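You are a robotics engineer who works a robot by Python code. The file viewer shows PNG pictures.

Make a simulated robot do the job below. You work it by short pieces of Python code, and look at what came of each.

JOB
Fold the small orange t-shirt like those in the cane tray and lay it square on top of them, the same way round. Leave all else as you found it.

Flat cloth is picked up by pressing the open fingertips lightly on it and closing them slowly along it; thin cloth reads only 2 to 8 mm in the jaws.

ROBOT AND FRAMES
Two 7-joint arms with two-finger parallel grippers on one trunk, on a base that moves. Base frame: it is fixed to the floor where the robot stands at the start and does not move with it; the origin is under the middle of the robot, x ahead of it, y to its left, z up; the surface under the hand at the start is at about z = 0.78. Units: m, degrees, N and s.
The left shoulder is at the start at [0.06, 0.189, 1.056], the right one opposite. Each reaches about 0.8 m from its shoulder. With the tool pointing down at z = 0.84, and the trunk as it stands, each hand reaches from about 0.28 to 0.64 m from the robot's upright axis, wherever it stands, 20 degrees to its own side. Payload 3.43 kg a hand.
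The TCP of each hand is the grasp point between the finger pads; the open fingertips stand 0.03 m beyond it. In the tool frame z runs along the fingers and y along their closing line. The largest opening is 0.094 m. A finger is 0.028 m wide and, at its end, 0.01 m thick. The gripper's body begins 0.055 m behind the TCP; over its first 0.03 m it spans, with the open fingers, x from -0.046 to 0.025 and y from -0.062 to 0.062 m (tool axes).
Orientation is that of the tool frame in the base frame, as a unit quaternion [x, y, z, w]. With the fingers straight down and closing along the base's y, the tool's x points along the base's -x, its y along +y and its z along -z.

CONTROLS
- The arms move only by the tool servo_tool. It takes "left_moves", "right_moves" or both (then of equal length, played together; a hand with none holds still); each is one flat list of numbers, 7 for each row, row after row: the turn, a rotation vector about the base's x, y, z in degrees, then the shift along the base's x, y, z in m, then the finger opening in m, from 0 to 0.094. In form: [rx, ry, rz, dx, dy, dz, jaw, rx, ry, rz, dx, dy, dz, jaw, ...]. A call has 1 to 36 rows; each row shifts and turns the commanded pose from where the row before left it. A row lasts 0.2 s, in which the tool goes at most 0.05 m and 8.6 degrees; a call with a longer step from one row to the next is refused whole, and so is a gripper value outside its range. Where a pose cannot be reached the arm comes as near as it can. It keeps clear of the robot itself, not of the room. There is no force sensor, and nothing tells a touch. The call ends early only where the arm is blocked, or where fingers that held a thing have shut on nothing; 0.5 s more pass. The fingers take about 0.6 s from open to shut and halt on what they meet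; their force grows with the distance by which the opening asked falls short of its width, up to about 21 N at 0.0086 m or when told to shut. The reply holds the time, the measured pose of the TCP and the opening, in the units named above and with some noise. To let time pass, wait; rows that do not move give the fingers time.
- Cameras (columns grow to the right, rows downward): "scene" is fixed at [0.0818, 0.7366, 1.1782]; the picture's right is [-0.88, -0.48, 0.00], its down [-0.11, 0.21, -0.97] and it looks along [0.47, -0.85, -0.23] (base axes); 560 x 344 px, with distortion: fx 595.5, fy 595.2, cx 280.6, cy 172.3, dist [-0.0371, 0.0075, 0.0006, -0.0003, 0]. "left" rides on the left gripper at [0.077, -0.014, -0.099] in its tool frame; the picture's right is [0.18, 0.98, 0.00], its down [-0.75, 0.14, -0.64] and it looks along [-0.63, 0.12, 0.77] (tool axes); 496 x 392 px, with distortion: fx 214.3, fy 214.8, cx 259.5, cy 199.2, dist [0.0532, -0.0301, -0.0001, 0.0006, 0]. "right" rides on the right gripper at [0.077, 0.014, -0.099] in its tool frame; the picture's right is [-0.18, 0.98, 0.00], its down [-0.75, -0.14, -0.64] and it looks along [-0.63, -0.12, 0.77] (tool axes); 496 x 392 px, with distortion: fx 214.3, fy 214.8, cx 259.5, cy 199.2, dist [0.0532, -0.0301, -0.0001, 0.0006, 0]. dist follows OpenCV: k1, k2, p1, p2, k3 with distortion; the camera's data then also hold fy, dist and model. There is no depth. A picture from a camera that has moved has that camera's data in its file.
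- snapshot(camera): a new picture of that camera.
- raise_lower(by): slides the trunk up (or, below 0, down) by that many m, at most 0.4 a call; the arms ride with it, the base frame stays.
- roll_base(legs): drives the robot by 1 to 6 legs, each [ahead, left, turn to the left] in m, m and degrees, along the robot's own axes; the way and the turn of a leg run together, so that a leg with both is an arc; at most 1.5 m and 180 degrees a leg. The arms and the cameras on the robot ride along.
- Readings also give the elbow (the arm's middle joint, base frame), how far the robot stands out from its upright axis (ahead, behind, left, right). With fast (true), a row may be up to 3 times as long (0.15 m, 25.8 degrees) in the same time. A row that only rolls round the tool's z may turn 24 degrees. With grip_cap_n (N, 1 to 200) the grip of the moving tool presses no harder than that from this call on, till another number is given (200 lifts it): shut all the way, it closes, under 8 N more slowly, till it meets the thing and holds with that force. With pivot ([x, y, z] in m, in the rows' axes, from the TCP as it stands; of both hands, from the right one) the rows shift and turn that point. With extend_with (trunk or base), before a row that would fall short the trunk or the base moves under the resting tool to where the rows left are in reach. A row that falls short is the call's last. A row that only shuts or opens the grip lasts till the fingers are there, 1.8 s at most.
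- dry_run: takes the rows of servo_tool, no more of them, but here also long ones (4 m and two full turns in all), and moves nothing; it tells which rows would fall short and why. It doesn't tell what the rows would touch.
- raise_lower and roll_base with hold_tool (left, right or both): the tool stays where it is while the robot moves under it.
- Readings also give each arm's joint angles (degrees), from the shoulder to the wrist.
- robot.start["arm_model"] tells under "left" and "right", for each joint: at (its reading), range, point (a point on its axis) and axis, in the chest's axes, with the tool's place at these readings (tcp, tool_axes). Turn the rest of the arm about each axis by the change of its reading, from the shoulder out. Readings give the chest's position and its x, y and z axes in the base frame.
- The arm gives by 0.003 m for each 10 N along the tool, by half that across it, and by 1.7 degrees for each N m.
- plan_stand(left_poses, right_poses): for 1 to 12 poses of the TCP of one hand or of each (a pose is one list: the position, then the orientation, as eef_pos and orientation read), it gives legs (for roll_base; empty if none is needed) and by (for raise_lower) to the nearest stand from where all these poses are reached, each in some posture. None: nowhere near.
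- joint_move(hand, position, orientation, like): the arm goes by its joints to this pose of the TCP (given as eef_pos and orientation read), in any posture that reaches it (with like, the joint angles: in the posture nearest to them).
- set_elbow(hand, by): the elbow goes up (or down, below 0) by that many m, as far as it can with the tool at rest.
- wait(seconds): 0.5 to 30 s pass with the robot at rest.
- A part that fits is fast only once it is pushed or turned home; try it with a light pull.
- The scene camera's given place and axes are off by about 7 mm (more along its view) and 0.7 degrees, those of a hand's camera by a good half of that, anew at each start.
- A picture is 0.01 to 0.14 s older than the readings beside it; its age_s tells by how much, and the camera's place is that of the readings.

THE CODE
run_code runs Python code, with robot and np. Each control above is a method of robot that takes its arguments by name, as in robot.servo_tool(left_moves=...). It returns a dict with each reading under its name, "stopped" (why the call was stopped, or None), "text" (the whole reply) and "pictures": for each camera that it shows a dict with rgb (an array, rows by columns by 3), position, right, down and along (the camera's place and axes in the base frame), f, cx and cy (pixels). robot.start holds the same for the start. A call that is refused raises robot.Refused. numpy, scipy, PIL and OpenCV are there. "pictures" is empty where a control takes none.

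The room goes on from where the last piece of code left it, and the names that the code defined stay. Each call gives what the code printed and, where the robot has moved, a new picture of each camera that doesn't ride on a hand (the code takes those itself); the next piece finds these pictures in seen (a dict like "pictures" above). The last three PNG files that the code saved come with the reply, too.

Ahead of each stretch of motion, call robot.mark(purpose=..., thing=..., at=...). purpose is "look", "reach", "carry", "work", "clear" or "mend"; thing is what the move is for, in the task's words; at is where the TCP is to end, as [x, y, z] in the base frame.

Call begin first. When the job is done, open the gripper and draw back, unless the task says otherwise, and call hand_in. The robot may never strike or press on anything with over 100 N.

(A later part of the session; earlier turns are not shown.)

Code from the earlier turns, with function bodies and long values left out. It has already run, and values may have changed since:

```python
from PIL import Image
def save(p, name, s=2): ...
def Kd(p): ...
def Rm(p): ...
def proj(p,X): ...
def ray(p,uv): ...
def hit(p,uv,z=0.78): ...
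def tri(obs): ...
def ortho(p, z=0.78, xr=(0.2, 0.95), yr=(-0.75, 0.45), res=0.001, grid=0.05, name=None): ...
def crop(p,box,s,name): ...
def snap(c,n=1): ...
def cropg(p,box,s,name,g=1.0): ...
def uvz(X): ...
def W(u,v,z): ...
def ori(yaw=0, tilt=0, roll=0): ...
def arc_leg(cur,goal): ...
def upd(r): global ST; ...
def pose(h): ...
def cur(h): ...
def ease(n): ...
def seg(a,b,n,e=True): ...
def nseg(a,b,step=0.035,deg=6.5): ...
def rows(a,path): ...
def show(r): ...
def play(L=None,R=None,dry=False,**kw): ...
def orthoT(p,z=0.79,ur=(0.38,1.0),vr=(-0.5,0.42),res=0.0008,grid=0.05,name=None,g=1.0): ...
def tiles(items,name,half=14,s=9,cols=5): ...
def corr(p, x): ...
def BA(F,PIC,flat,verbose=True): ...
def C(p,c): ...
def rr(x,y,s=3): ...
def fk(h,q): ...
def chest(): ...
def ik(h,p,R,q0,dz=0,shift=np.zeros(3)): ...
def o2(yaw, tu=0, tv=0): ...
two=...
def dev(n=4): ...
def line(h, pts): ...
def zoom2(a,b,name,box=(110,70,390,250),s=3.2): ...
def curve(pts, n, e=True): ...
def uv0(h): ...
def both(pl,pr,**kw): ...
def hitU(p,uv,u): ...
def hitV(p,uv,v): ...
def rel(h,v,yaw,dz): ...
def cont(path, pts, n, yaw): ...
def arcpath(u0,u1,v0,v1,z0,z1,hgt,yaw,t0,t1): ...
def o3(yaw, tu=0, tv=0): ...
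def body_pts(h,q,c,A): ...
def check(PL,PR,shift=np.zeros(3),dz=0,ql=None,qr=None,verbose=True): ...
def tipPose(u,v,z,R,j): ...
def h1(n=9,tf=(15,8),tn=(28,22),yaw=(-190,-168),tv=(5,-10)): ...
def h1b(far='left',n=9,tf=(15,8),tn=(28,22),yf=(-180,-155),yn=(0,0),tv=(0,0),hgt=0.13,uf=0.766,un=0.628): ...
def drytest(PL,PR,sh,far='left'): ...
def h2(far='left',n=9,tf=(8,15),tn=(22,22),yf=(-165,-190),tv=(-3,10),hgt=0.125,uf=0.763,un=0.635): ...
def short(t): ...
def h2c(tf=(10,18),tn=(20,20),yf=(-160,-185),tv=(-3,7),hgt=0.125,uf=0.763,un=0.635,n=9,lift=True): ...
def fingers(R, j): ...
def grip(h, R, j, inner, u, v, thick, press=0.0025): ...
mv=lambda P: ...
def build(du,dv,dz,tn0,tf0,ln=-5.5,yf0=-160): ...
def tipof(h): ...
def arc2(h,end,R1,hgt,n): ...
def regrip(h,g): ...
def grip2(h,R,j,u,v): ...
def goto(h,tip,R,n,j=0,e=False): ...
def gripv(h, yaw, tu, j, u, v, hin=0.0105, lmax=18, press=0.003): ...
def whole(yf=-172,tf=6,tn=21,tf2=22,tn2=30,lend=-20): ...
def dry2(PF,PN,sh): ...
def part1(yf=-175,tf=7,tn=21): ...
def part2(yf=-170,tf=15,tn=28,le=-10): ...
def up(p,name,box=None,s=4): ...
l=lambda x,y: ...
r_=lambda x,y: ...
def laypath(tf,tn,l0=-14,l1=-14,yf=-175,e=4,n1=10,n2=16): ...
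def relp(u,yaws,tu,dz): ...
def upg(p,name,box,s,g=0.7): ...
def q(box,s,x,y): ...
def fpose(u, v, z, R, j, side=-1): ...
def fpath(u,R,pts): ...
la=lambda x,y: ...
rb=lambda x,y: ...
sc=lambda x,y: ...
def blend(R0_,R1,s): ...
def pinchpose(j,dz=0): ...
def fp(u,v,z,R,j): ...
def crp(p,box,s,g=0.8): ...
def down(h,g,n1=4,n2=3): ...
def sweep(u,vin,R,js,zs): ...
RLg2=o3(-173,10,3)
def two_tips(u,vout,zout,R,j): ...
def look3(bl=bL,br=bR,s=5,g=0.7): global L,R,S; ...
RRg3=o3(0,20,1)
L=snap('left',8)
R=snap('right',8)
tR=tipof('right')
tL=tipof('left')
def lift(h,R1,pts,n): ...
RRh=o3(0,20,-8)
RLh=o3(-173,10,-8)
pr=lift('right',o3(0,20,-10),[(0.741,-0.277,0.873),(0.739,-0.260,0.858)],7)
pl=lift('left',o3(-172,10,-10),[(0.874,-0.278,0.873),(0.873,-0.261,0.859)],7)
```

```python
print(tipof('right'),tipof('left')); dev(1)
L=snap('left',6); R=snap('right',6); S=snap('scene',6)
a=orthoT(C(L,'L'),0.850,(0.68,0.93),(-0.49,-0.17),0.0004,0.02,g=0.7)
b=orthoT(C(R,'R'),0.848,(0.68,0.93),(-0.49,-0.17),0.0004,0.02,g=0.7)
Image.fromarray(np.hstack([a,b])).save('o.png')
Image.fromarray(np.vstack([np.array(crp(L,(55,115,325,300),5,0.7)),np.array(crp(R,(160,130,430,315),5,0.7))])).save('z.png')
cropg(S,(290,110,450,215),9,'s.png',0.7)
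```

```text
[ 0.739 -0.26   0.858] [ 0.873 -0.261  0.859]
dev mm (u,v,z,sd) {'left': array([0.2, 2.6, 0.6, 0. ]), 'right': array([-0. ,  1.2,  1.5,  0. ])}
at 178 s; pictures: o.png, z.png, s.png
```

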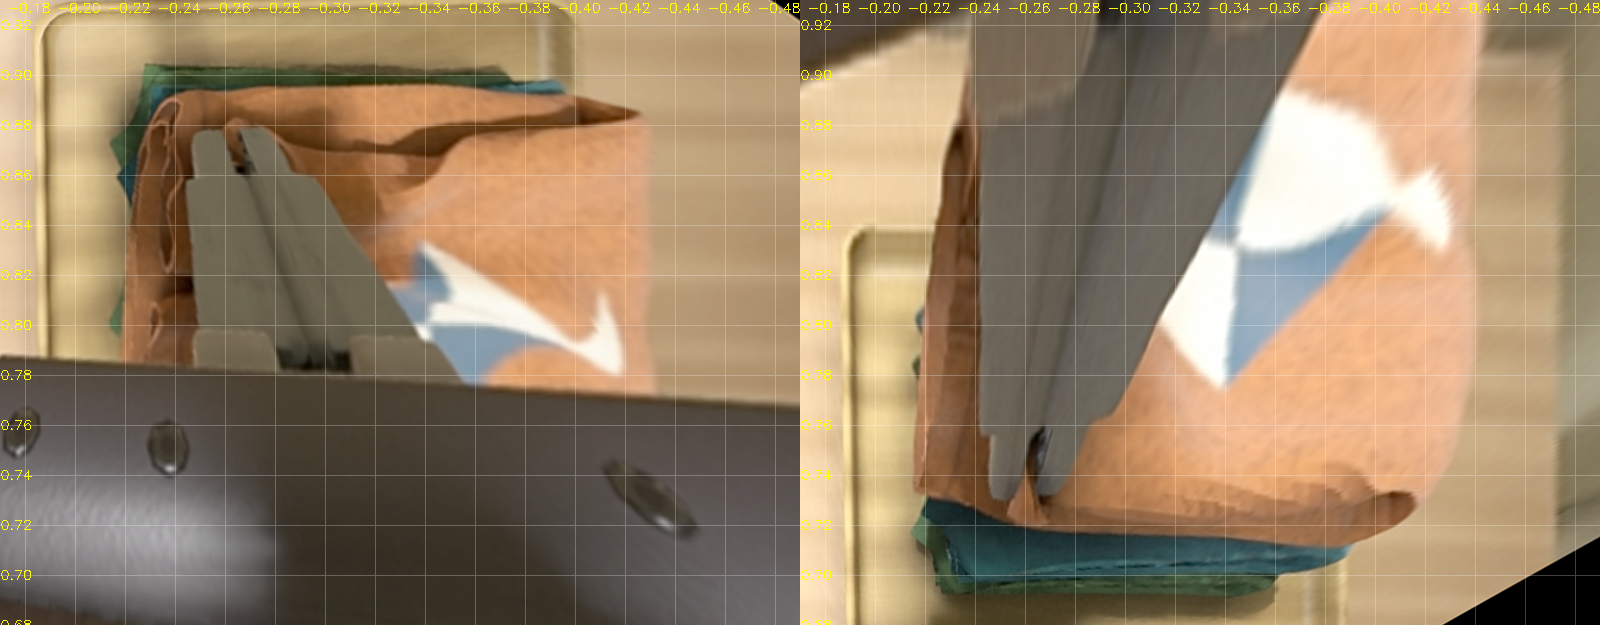

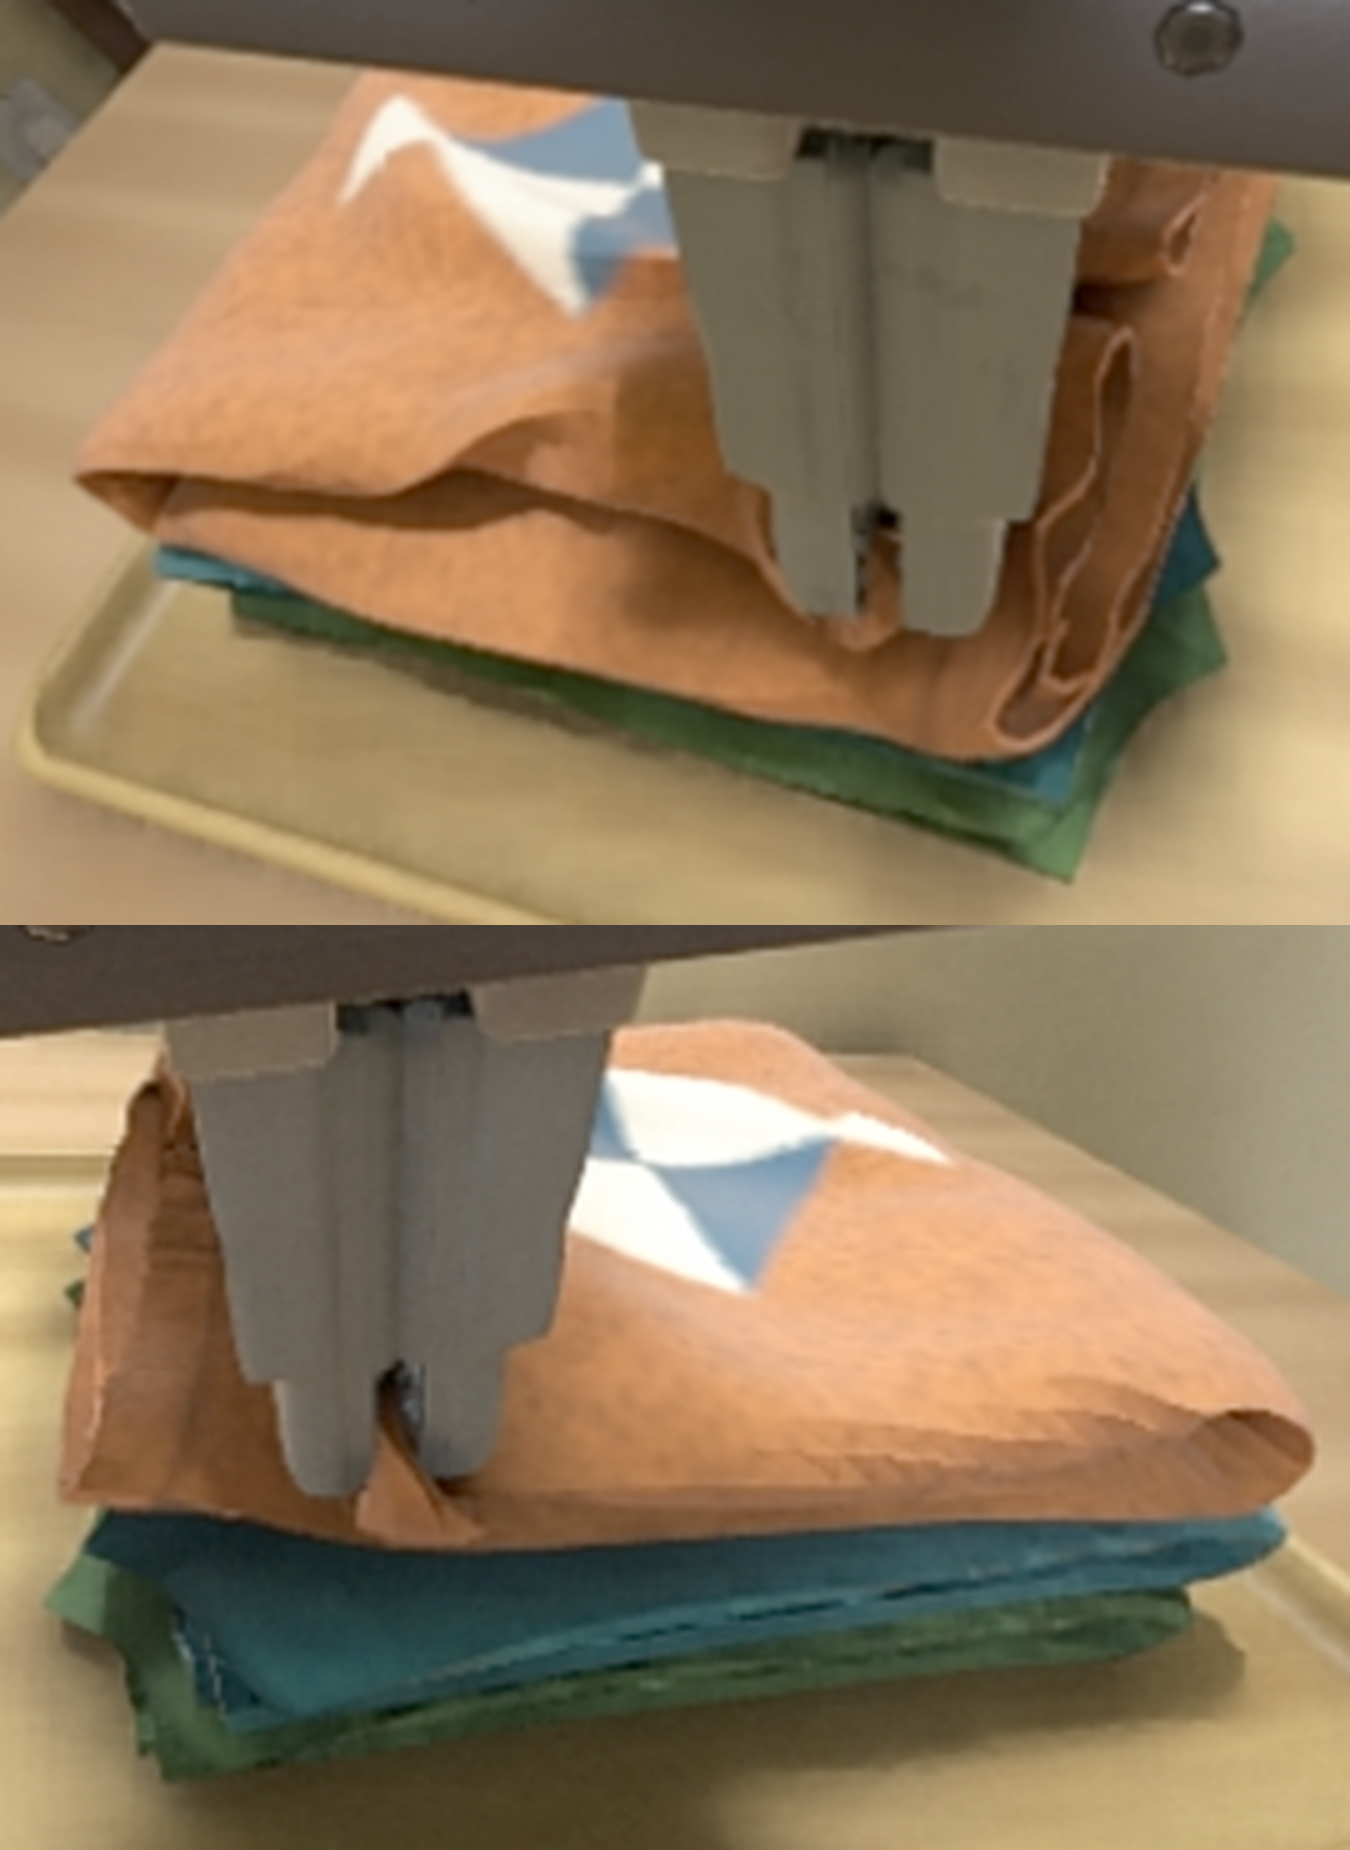

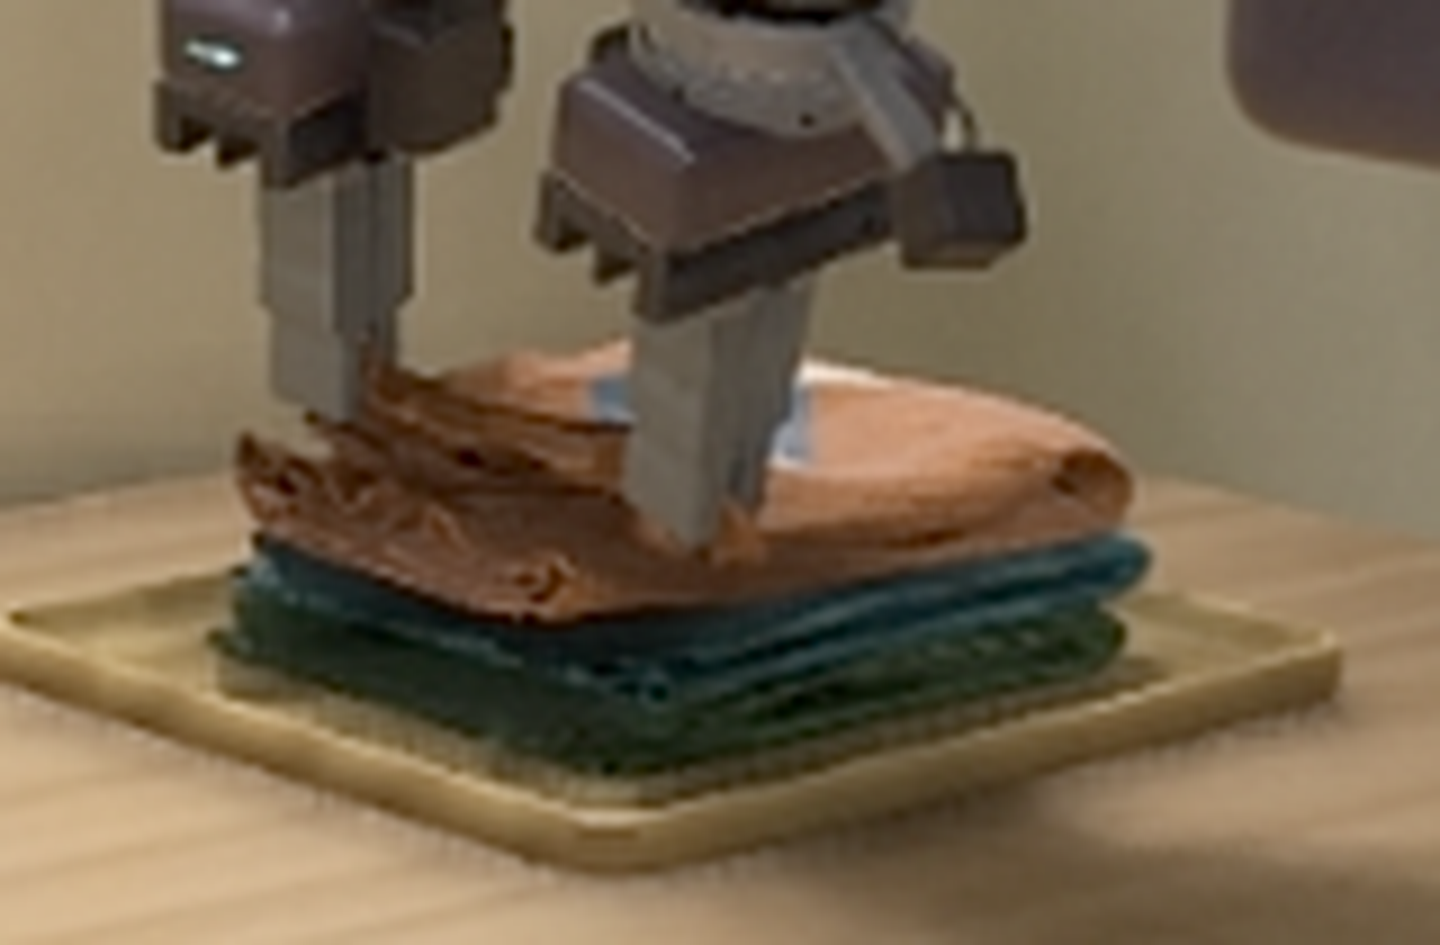

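```python
robot.mark(purpose='mend',thing='orange t-shirt',at=[float(x) for x in tipPose(0.738,-0.257,0.850,o3(0,20,-10),0)[0]])
pr=lift('right',o3(0,20,-10),[(0.738,-0.257,0.851)],5)
pl=lift('left',o3(-152,8,-10),[(0.879,-0.254,0.854)],5)
r=both(pl,pr)
dev(1)
def look4():
    global S,L,R
    L=snap('left',4); R=snap('right',4); S=snap('scene',4)
    a=orthoT(C(L,'L'),0.850,(0.68,0.93),(-0.49,-0.17),0.0004,0.02,g=0.7)
    b=orthoT(C(R,'R'),0.848,(0.68,0.93),(-0.49,-0.17),0.0004,0.02,g=0.7)
    Image.fromarray(np.hstack([a,b])).save('o.png')
    Image.fromarray(np.vstack([np.array(crp(L,(45,115,335,330),4,0.7)),np.array(crp(R,(150,130,440,345),4,0.7))])).save('z.png')
    cropg(S,(290,110,450,215),9,'s.png',0.7)
look4()
```

```text
left [ 0.8753 -0.2479  0.8828] zaxis [ 0.135 -0.176 -0.975] open 0.0044 q [-15.4, 72.0, 2.0, 64.4, 14.5, 32.2, -149.3]
right [ 0.7288 -0.25    0.8783] zaxis [ 0.333 -0.178 -0.926] open 0.0042 q [-37.3, 27.5, 72.5, 48.7, -44.9, 29.2, 78.3]
t 179.4 stopped None chest z 1.2032
dev mm (u,v,z,sd) {'left': array([0.8, 3.1, 0.2, 0. ]), 'right': array([0.1, 1.6, 0.9, 0. ])}
at 179 s; pictures: scene, o.png, z.png, s.png
```

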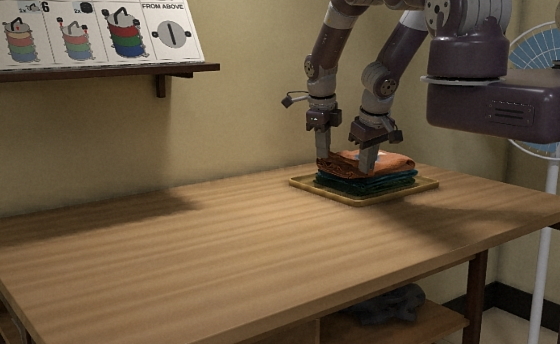

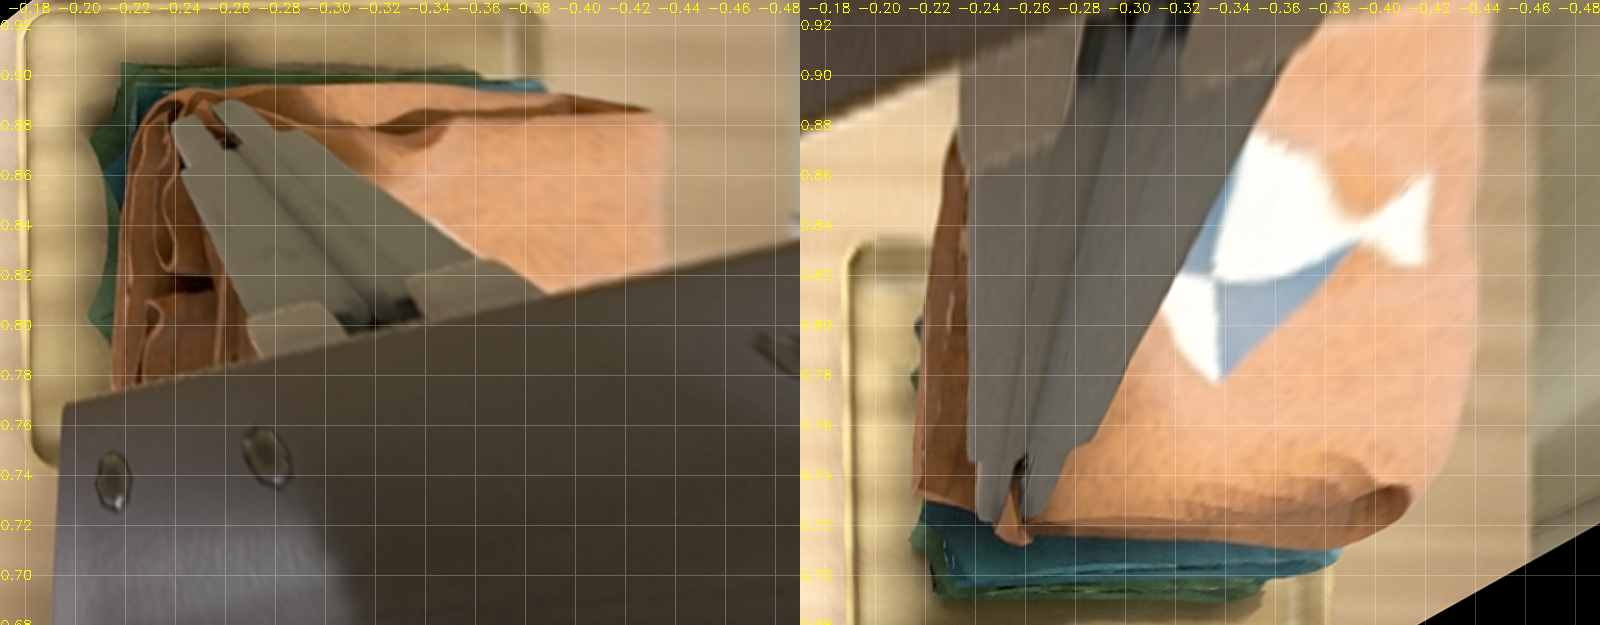

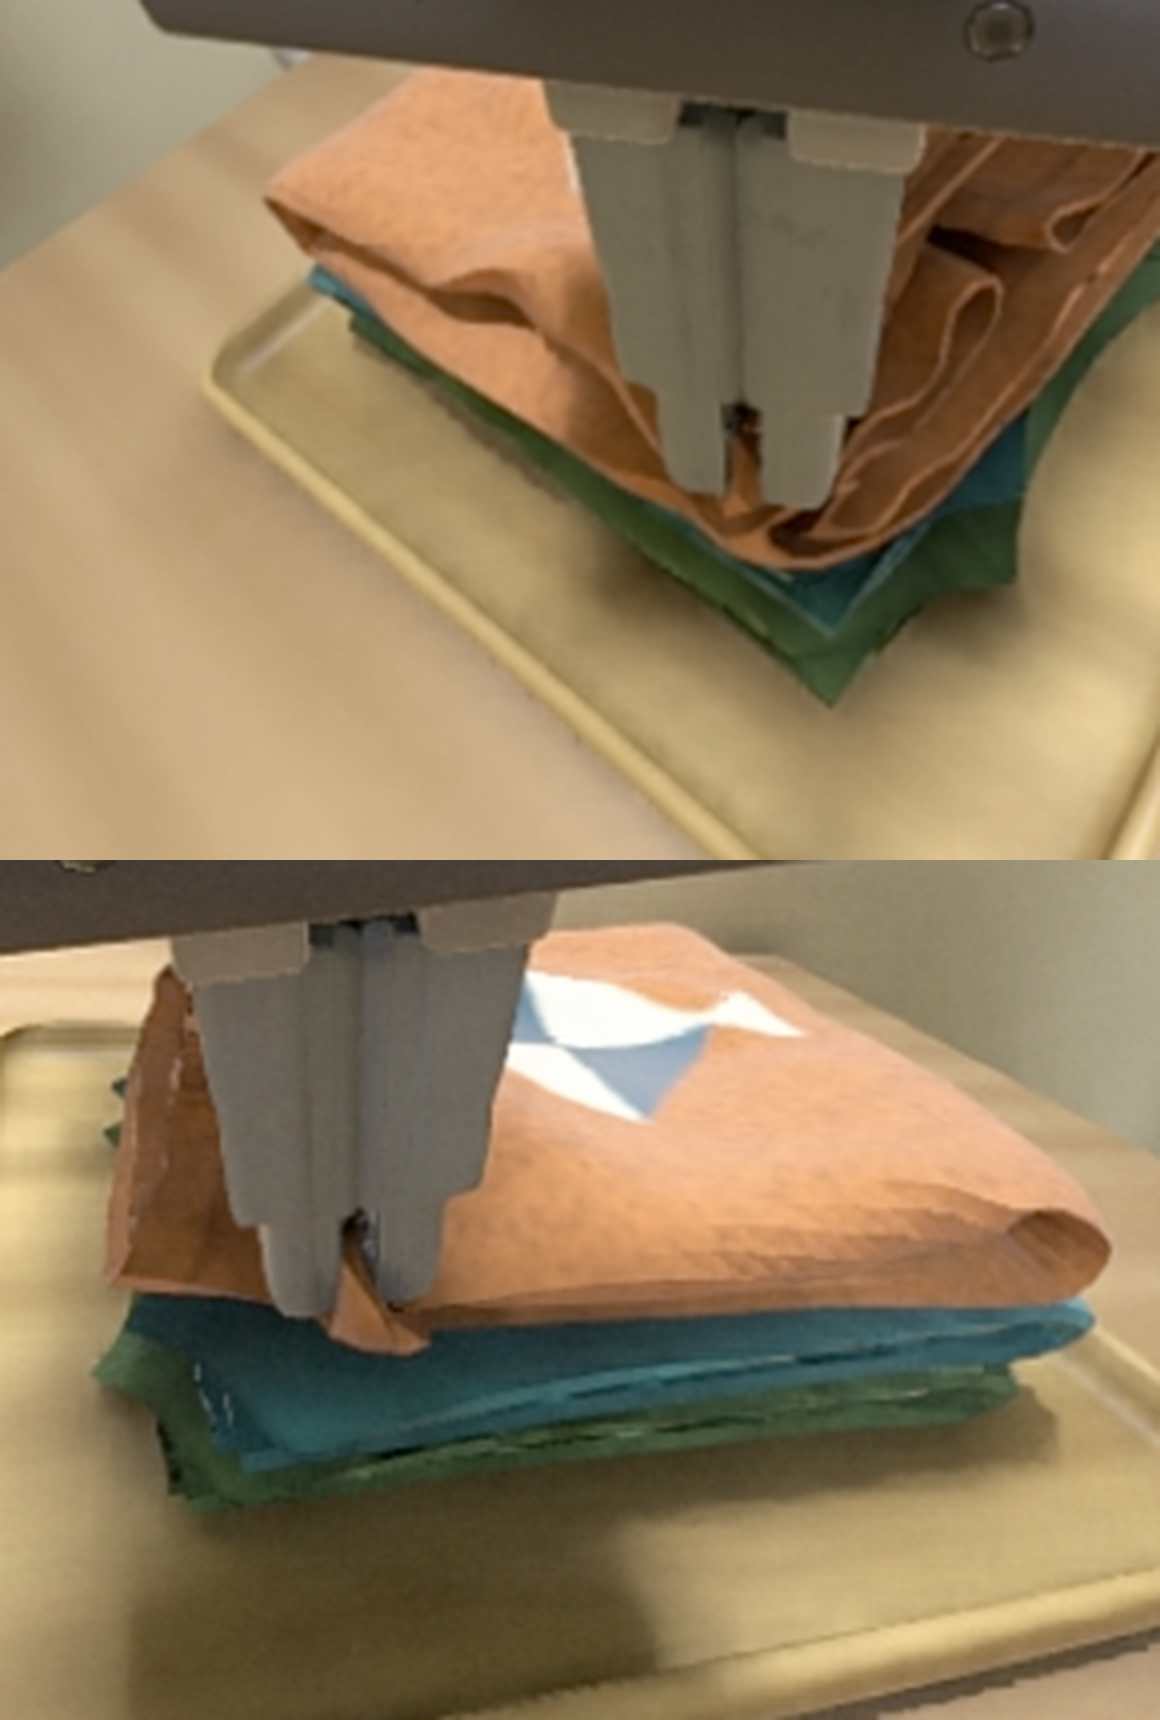

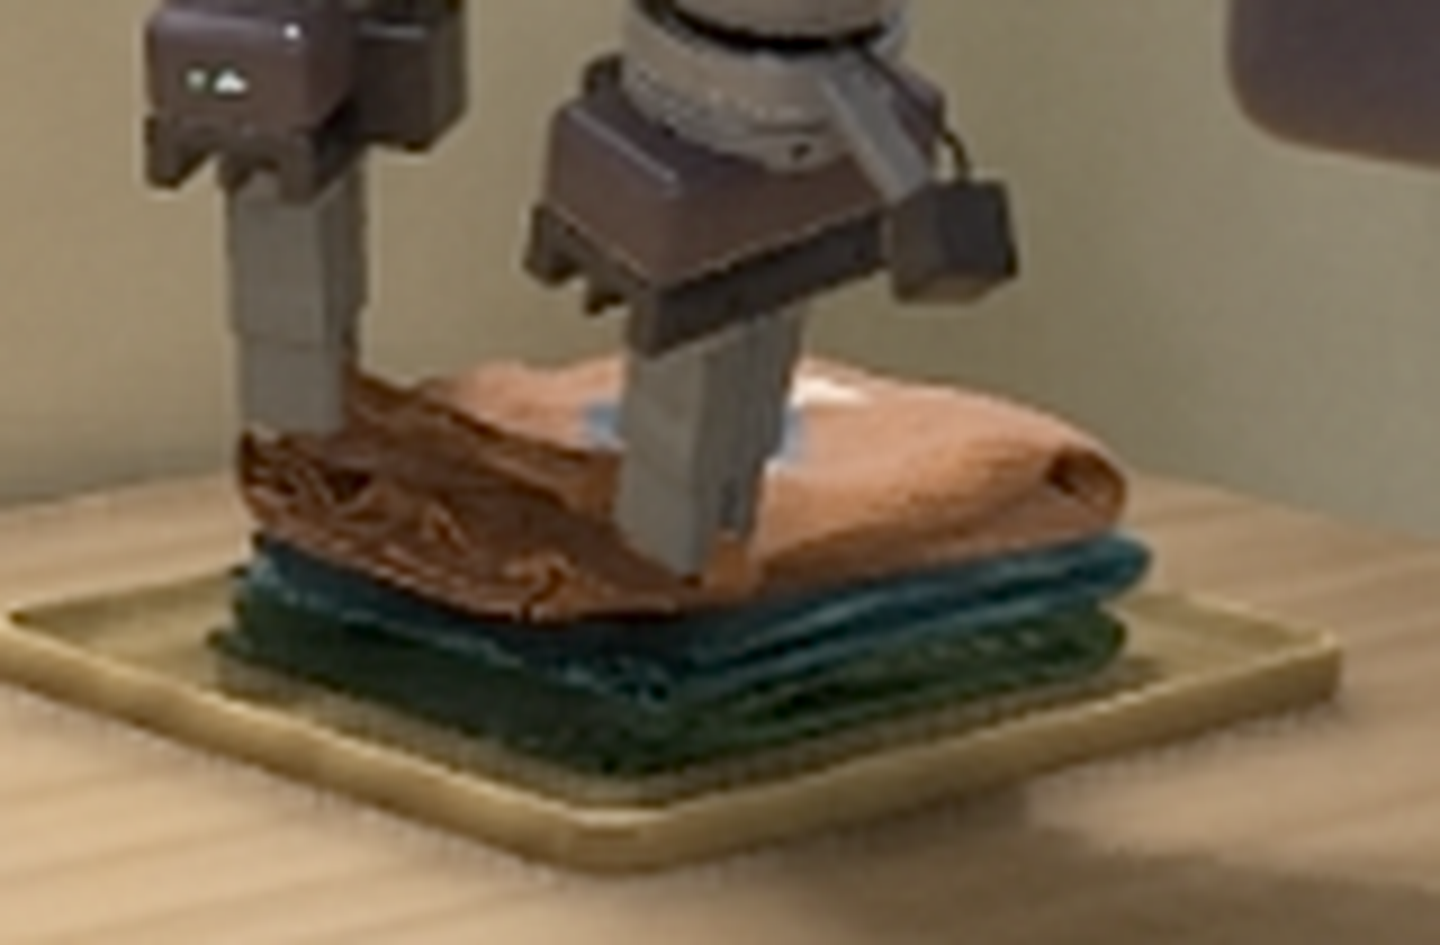

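```python
def inner(h):
    p,Rr,j=cur(h); return uvz(p+fingers(Rr,0.004)[-1][1])[0]
iR=inner('right'); iL=inner('left'); print(iR,iL)
pr=[fpose(iR[0],iR[1],iR[2]-dz,o3(0,20,tv),j,side=-1) for j,tv,dz in ((0.014,-7,0.001),(0.026,-3,0.002),(0.038,1,0.003),(0.048,4,0.004),(0.055,6,0.004))]
pl=[fpose(iL[0],iL[1],iL[2]-dz,o3(y,8,tv),j,side=-1) for j,tv,dz,y in ((0.014,-7,0.001,-153),(0.026,-3,0.002,-156),(0.038,1,0.003,-160),(0.048,4,0.004,-164),(0.055,6,0.005,-166))]
r=both(pl,pr)
dev(1); look4()
```

```text
[ 0.738 -0.259  0.851] [ 0.88  -0.256  0.854]
left [ 0.8694 -0.232   0.8807] zaxis [ 0.136  0.1   -0.986] open 0.0555 q [-19.9, 73.6, 0.9, 62.2, -13.2, 38.5, -135.8]
right [ 0.7281 -0.2339  0.8778] zaxis [ 0.343  0.099 -0.934] open 0.0549 q [-32.6, 22.7, 74.4, 55.9, -41.5, 8.9, 71.5]
t 180.7 stopped None chest z 1.2032
dev mm (u,v,z,sd) {'left': array([0.4, 3.1, 1.3, 0. ]), 'right': array([-0.3,  1. ,  0.9,  0. ])}
at 181 s; pictures: scene, o.png, z.png, s.png
```

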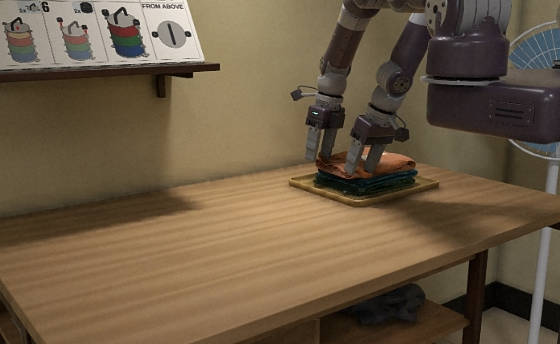

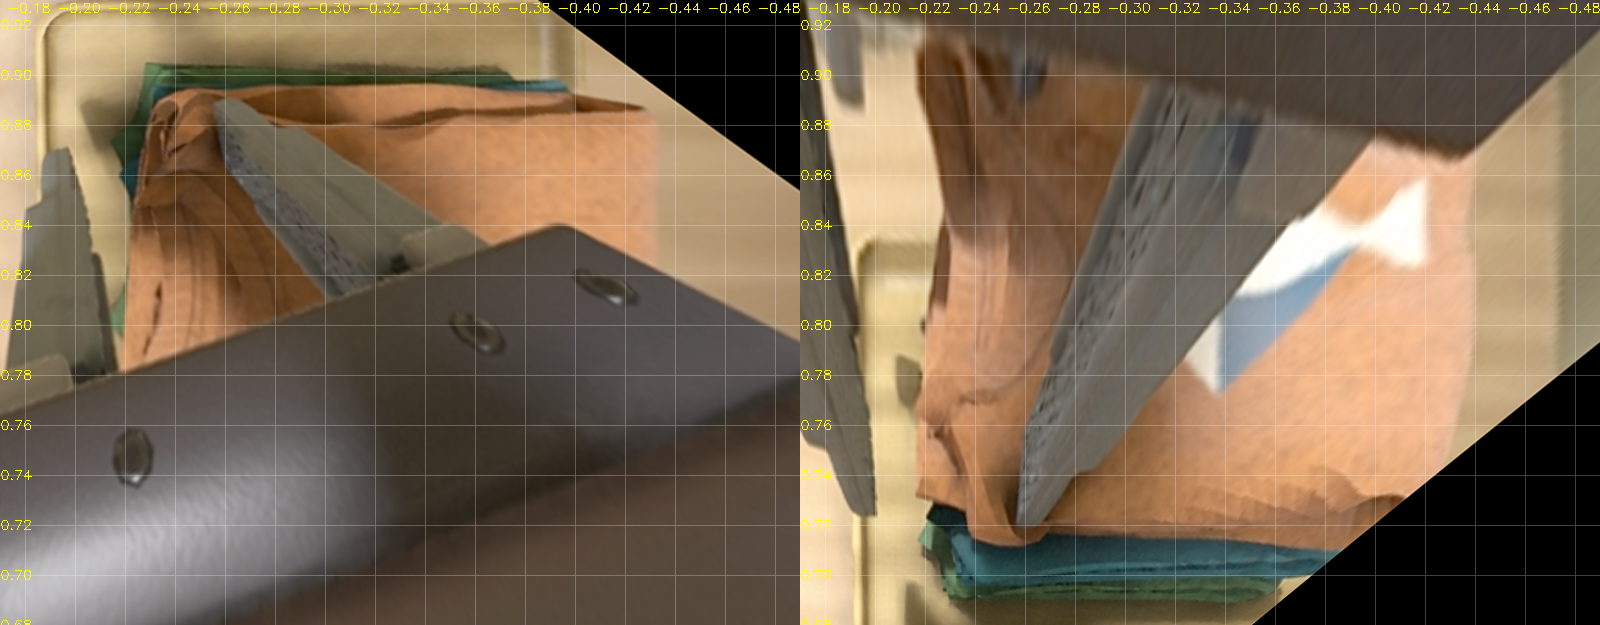

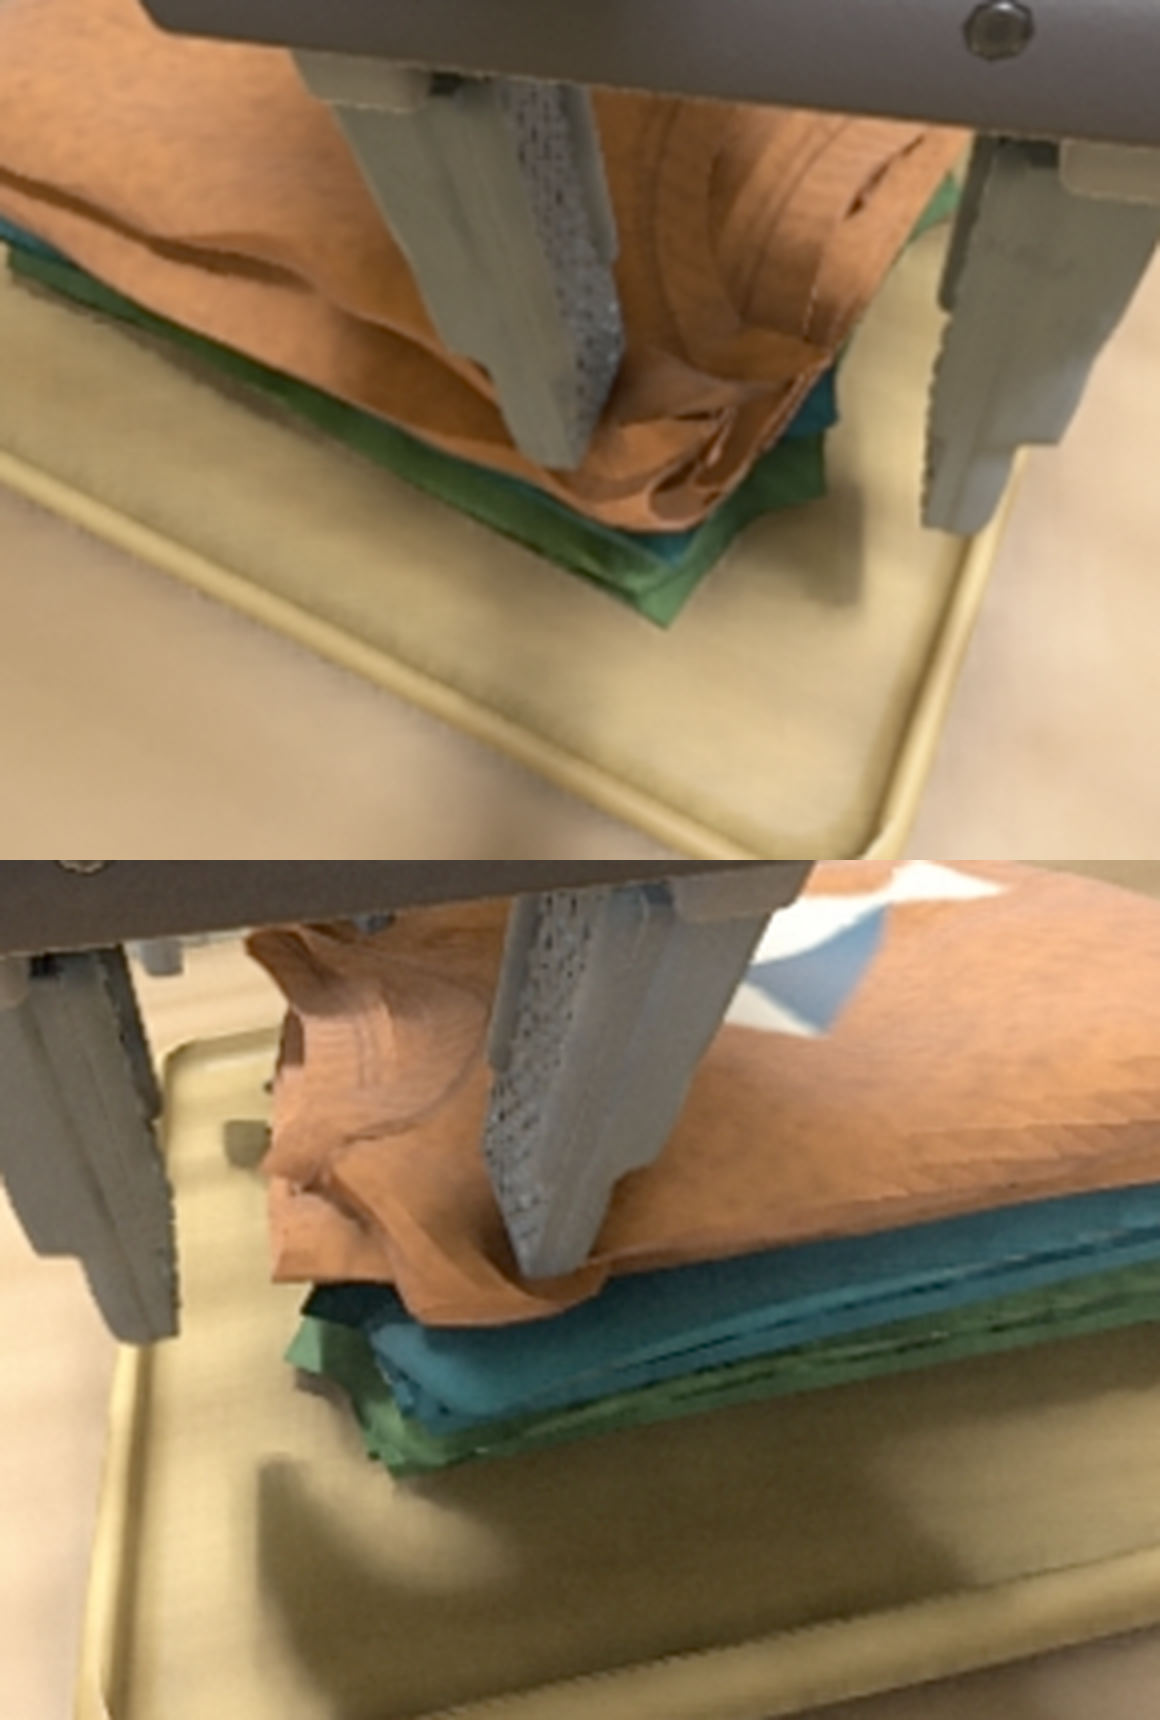

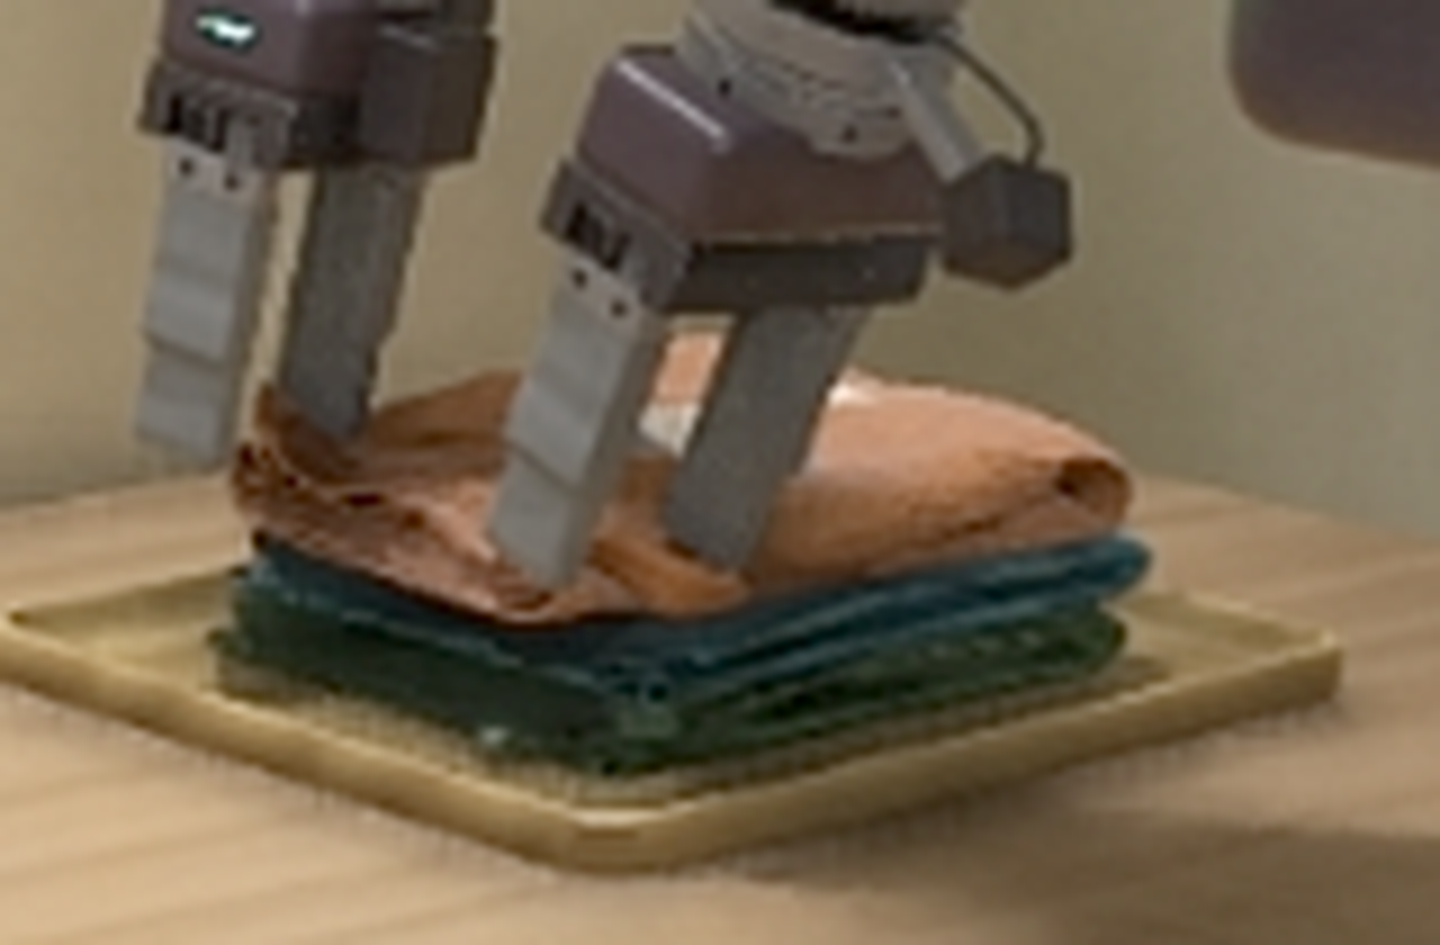

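```python
RRs=o3(0,20,8); RLs=o3(-170,8,8)
robot.mark(purpose='work',thing='orange t-shirt',at=[float(x) for x in fpose(0.741,-0.228,0.838,RRs,0.055)[0]])
pr=[fpose(u,v,z,RRs,0.055) for u,v,z in ((0.738,-0.252,0.849),(0.739,-0.244,0.849),(0.740,-0.236,0.847),(0.741,-0.230,0.843),(0.741,-0.228,0.838),(0.741,-0.228,0.837),(0.741,-0.228,0.837))]
pl=[fpose(u,v,z,RLs,0.055) for u,v,z in ((0.878,-0.249,0.851),(0.876,-0.241,0.851),(0.874,-0.234,0.849),(0.872,-0.229,0.844),(0.871,-0.227,0.838),(0.871,-0.227,0.836),(0.871,-0.227,0.836))]
r=both(pl,pr)
dev(1)
cropg(snap('scene',3),(290,110,450,215),9,'s0.png',0.7)
endR=tipPose(0.735,-0.290,0.955,o3(0,20,0),0.07); endL=tipPose(0.850,-0.250,0.975,o3(-173,10,0),0.07)
robot.mark(purpose='clear',thing='orange t-shirt',at=[float(x) for x in endR[0]])
def away(h,end,n=8):
    p0,R0,j0=cur(h); a=uvz(p0)[0]; b=uvz(end[0])[0]
    c=curve([list(a)+[0],list(a+[0,0.002,0.03])+[0.1],list(a*0.6+b*0.4+[0,0,0.03])+[0.5],list(b)+[1]],n)
    return [(W(*x[:3]),blend(R0,end[1],x[3]),j0+(end[2]-j0)*x[3]) for x in c]
r=both(away('left',endL),away('right',endR))
L=snap('left',4); R=snap('right',4); S=snap('scene',4)
two(L,R,'lr.png',1.8); cropg(S,(290,110,450,215),9,'s.png',0.7)
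```

```text
left [ 0.8618 -0.2038  0.8686] zaxis [ 0.136  0.14  -0.981] open 0.0555 q [-18.0, 72.3, 3.0, 65.3, -17.7, 35.5, -137.4]
right [ 0.7301 -0.2031  0.8683] zaxis [ 0.337  0.133 -0.932] open 0.0549 q [-35.2, 29.3, 68.8, 54.7, -37.8, 8.2, 70.5]
t 182.8 stopped None chest z 1.2032
dev mm (u,v,z,sd) {'left': array([0.4, 2.2, 0.9, 0. ]), 'right': array([-0.2,  1.8,  1.4,  0. ])}
left [ 0.8451 -0.2496  1.005 ] zaxis [ 0.173  0.003 -0.985] open 0.0684 q [-20.8, 51.6, 2.4, 79.1, -6.0, 37.7, -147.8]
right [ 0.7257 -0.289   0.9821] zaxis [ 0.34   0.003 -0.94 ] open 0.0701 q [-27.9, 5.9, 62.6, 79.7, -34.0, 16.7, 59.2]
t 185.4 stopped None chest z 1.2032
at 185 s; pictures: scene, s0.png, lr.png, s.png
```

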